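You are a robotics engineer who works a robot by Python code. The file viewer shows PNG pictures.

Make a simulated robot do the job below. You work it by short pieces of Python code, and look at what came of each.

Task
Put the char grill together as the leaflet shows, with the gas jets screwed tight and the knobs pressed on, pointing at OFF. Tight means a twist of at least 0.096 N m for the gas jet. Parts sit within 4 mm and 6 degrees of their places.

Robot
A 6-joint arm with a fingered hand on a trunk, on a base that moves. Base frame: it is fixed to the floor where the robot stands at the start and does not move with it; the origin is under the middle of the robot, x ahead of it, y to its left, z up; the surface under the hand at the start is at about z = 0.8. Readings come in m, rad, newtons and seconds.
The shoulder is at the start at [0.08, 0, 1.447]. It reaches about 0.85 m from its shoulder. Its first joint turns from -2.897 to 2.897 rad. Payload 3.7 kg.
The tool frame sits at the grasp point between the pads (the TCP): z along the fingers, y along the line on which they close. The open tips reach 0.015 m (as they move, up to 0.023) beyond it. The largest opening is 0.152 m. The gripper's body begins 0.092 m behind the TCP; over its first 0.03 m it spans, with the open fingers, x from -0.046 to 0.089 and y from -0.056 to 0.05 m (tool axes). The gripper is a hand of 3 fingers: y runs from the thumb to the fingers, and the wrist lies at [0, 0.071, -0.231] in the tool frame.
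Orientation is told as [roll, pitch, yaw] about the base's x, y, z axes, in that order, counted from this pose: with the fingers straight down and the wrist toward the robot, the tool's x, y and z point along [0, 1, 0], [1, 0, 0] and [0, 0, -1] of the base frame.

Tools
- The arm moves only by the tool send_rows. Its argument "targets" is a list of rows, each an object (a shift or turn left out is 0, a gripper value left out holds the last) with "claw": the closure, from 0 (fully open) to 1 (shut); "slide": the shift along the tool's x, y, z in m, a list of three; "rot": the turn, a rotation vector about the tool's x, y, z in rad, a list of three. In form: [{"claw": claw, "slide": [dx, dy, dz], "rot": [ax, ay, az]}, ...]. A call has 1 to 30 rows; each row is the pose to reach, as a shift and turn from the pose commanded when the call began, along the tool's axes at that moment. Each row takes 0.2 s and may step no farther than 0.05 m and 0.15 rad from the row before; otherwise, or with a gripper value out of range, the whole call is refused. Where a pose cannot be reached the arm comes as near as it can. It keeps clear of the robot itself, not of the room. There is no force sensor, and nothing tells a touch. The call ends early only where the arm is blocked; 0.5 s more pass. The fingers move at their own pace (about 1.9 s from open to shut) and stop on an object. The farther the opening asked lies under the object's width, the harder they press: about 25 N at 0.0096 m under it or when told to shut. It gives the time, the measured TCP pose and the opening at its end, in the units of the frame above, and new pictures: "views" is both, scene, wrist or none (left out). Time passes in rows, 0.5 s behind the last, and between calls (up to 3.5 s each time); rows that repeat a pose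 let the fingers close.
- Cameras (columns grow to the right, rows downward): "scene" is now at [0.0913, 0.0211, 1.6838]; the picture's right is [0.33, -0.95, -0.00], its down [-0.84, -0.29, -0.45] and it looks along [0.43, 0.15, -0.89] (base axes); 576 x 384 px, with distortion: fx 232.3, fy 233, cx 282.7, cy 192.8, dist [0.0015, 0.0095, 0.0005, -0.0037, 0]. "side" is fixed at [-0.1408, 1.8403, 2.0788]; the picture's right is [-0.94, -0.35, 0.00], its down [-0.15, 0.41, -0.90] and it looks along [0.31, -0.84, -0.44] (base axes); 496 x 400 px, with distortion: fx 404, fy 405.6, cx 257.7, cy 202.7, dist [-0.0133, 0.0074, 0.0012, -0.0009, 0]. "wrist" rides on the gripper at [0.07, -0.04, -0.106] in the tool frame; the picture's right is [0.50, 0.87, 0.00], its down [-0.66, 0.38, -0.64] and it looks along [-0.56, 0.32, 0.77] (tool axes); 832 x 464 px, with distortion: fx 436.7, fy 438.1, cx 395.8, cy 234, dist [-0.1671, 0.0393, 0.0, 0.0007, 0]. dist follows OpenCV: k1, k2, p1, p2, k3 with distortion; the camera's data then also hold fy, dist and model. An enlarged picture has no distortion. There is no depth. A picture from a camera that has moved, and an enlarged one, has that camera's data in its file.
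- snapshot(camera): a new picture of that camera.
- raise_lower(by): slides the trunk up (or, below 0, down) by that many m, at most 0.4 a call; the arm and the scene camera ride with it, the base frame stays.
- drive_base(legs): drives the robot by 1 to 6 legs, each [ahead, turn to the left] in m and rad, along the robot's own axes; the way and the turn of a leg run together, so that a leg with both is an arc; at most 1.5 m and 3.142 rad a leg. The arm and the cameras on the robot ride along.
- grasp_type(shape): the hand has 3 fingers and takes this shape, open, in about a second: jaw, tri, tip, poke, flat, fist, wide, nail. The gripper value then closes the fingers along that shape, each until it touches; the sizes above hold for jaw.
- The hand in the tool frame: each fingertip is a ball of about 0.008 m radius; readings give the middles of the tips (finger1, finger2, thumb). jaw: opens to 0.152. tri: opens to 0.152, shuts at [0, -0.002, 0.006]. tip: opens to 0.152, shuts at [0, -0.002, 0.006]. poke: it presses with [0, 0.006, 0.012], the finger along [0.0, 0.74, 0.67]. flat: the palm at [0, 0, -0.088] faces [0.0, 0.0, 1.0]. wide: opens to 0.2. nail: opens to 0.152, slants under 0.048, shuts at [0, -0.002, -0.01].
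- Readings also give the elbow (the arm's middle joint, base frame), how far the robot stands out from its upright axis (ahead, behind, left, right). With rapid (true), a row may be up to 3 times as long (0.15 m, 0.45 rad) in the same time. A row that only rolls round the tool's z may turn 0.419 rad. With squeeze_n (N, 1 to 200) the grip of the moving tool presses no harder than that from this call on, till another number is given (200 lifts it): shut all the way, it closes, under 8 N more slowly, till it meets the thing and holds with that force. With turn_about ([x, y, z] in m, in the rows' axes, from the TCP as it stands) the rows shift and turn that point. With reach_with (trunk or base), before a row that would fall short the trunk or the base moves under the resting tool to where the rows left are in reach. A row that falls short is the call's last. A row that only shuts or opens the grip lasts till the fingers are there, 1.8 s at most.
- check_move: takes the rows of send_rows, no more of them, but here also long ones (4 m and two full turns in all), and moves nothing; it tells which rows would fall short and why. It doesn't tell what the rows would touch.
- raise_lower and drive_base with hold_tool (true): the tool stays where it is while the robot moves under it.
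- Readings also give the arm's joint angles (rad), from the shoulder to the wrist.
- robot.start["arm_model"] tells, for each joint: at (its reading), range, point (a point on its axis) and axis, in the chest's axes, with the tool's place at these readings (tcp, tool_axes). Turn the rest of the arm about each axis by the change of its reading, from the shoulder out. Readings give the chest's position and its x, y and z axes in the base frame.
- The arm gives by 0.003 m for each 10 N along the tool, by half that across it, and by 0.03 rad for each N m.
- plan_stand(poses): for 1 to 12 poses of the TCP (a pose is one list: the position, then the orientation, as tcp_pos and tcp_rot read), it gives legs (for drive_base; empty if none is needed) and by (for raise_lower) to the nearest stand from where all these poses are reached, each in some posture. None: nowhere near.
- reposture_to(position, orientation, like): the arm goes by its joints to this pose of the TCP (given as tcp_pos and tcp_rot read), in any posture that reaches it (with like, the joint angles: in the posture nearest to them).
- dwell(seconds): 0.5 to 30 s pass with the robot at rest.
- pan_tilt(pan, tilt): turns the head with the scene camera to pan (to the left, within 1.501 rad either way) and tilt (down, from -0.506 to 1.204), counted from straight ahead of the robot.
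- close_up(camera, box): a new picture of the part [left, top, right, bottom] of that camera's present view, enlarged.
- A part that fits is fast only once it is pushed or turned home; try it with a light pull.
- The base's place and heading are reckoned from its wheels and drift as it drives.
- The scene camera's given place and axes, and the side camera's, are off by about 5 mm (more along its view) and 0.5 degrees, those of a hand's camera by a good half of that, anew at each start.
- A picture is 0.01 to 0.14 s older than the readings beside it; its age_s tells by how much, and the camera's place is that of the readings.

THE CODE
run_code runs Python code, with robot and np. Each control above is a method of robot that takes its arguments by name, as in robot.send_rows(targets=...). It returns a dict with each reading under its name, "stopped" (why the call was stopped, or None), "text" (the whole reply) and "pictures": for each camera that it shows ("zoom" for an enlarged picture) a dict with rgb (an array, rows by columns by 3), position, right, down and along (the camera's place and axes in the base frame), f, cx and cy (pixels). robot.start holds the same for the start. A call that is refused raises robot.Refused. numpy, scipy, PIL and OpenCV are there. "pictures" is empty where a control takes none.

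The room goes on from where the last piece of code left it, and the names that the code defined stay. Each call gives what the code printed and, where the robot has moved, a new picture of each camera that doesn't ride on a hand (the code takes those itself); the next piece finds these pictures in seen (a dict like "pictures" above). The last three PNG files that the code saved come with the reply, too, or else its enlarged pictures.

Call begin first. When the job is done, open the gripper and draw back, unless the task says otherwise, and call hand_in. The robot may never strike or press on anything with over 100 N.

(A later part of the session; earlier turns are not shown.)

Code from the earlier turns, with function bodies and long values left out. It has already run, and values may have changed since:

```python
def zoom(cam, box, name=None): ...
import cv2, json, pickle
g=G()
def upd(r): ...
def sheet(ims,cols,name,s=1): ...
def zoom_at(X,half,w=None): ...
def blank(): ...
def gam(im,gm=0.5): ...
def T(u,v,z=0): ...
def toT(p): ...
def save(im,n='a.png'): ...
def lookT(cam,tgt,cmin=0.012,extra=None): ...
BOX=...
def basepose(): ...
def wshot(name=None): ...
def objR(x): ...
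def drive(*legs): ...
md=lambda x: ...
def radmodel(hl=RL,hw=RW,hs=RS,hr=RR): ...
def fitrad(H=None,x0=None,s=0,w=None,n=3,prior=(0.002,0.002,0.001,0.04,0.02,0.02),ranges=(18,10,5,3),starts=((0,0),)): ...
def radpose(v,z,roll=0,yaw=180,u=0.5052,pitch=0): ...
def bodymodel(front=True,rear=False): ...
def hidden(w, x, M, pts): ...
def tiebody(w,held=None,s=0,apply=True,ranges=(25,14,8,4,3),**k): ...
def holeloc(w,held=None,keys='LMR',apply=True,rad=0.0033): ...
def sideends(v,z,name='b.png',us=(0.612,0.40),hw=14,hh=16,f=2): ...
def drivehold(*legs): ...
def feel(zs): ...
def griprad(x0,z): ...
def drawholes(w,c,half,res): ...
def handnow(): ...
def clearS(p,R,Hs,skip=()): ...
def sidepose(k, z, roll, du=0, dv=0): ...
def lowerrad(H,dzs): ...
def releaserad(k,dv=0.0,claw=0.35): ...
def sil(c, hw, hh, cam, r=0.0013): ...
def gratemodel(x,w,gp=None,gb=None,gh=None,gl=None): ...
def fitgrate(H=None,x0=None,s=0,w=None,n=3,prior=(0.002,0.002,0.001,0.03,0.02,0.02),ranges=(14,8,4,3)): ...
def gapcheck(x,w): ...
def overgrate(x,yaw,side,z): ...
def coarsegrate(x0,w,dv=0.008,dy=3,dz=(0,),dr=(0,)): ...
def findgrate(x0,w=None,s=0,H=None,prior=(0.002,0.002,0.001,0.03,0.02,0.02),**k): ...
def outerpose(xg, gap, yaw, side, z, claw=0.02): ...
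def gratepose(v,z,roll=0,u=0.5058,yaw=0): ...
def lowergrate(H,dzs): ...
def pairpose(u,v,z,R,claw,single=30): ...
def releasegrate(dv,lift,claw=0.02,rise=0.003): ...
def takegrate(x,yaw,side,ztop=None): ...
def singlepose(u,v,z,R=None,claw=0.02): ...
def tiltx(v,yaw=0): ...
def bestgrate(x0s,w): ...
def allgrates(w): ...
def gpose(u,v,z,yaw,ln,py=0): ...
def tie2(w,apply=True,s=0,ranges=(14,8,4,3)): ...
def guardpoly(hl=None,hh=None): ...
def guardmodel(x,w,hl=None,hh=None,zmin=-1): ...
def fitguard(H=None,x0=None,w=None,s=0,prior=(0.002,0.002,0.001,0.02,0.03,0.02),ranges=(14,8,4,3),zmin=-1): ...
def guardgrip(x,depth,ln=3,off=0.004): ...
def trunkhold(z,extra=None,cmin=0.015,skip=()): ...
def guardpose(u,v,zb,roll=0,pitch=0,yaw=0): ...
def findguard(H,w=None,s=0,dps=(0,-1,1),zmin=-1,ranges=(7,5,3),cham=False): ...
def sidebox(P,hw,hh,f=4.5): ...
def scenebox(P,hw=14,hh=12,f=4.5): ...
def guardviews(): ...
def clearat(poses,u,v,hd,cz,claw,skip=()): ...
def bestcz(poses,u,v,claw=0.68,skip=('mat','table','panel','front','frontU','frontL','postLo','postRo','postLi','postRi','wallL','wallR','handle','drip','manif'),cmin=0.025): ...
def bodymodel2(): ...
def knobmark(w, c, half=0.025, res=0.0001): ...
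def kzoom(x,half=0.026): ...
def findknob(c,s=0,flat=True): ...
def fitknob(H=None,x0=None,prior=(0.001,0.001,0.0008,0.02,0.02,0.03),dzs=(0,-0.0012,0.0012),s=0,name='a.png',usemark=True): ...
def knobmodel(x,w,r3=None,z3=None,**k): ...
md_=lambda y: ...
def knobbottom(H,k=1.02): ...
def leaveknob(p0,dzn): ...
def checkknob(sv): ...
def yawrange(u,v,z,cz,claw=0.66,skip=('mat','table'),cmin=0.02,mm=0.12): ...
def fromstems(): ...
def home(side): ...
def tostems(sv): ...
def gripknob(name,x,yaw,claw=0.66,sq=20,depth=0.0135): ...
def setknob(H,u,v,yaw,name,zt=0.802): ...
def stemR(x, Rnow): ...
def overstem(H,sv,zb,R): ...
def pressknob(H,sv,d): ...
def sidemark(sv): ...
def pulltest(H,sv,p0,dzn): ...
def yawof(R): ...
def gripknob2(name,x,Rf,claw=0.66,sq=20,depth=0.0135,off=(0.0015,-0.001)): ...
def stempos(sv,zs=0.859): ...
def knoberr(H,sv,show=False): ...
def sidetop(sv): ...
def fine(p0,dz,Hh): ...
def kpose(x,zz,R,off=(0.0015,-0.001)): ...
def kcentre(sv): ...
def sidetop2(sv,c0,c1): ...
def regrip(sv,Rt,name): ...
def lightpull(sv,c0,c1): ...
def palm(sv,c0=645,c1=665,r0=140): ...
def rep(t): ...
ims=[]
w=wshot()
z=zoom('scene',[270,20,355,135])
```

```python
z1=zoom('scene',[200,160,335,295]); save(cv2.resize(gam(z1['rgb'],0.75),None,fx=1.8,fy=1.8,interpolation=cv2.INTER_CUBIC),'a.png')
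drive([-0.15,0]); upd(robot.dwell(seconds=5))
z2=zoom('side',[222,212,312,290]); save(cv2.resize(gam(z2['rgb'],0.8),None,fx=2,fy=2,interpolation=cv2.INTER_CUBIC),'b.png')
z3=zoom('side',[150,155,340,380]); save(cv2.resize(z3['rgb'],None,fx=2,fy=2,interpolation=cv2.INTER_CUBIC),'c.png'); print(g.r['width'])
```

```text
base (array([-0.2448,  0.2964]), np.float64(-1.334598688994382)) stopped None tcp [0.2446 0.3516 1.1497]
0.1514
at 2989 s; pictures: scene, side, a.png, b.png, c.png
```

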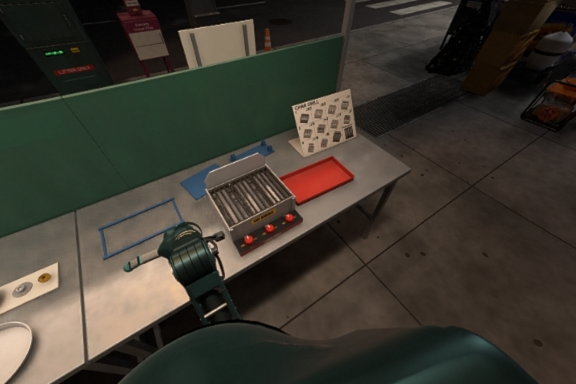

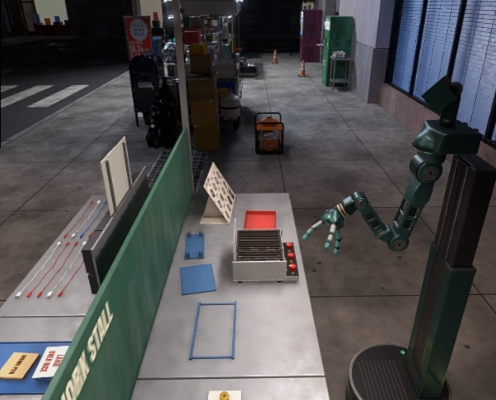

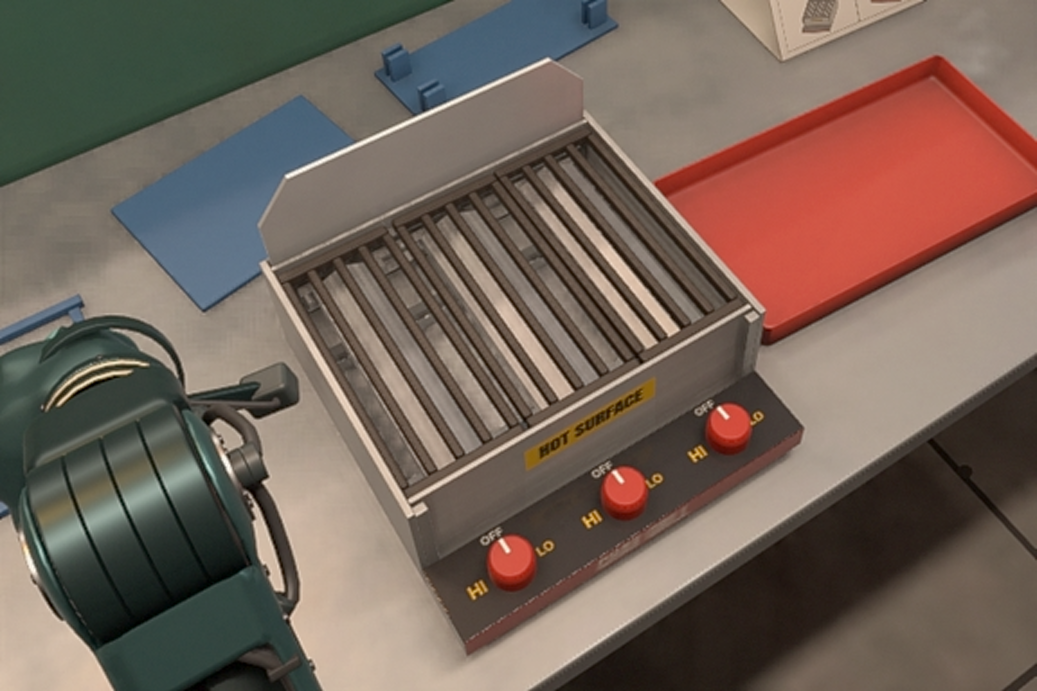

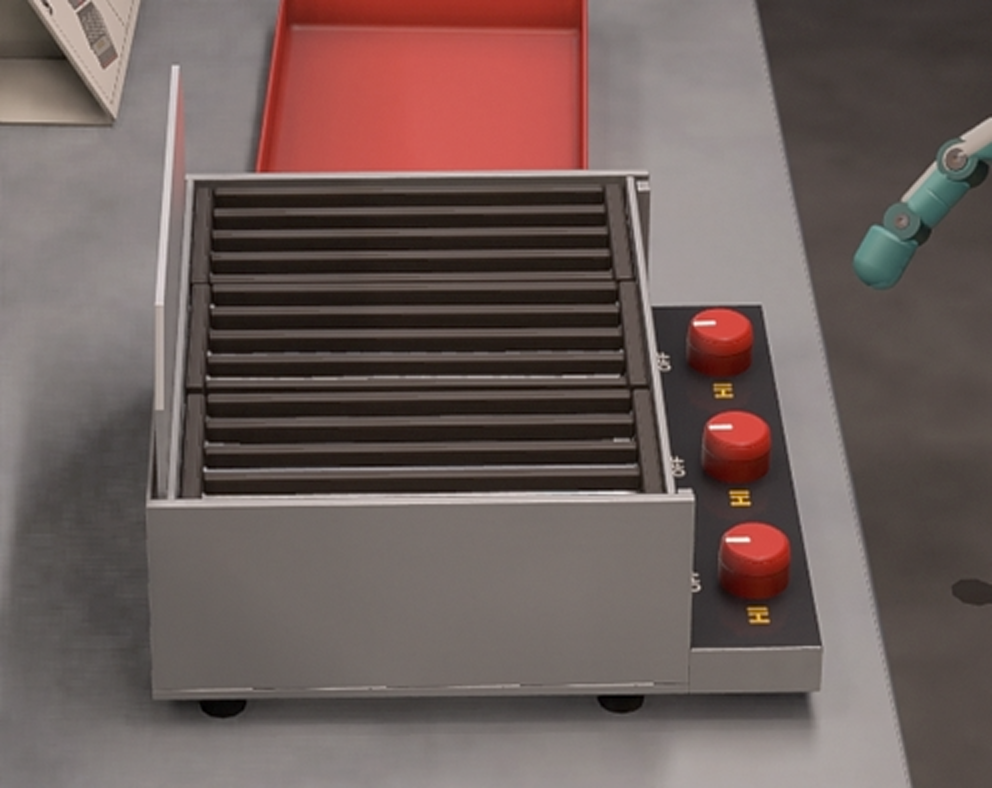

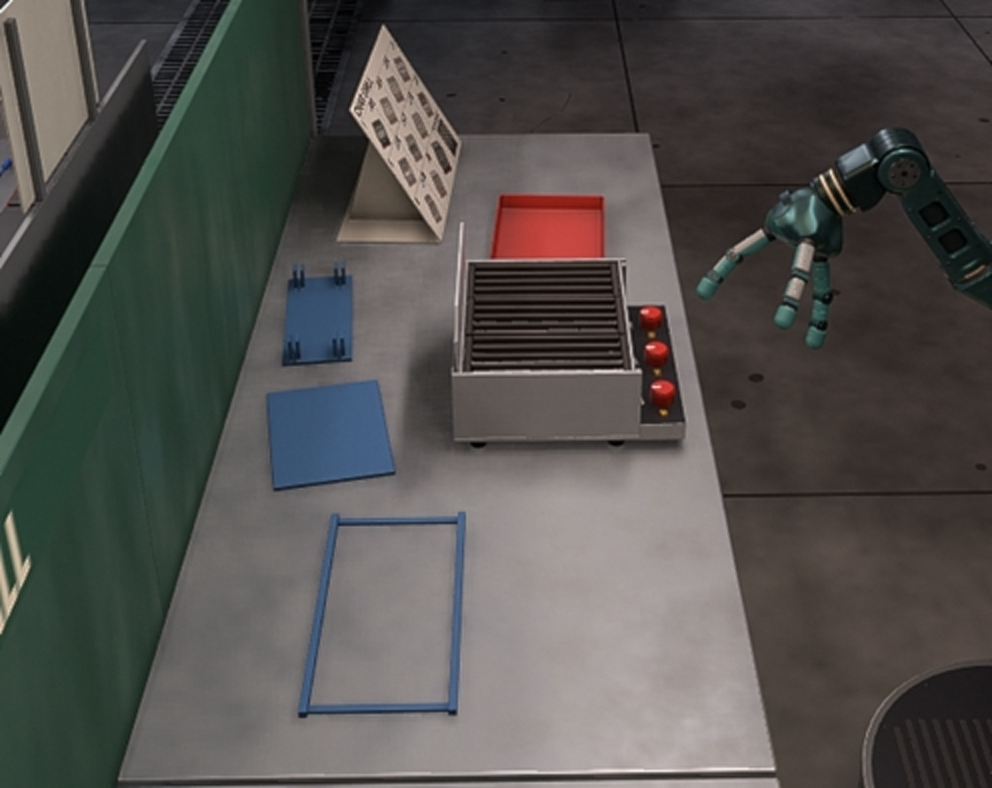

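Request:
hand_in()

```text
Handed in.
```

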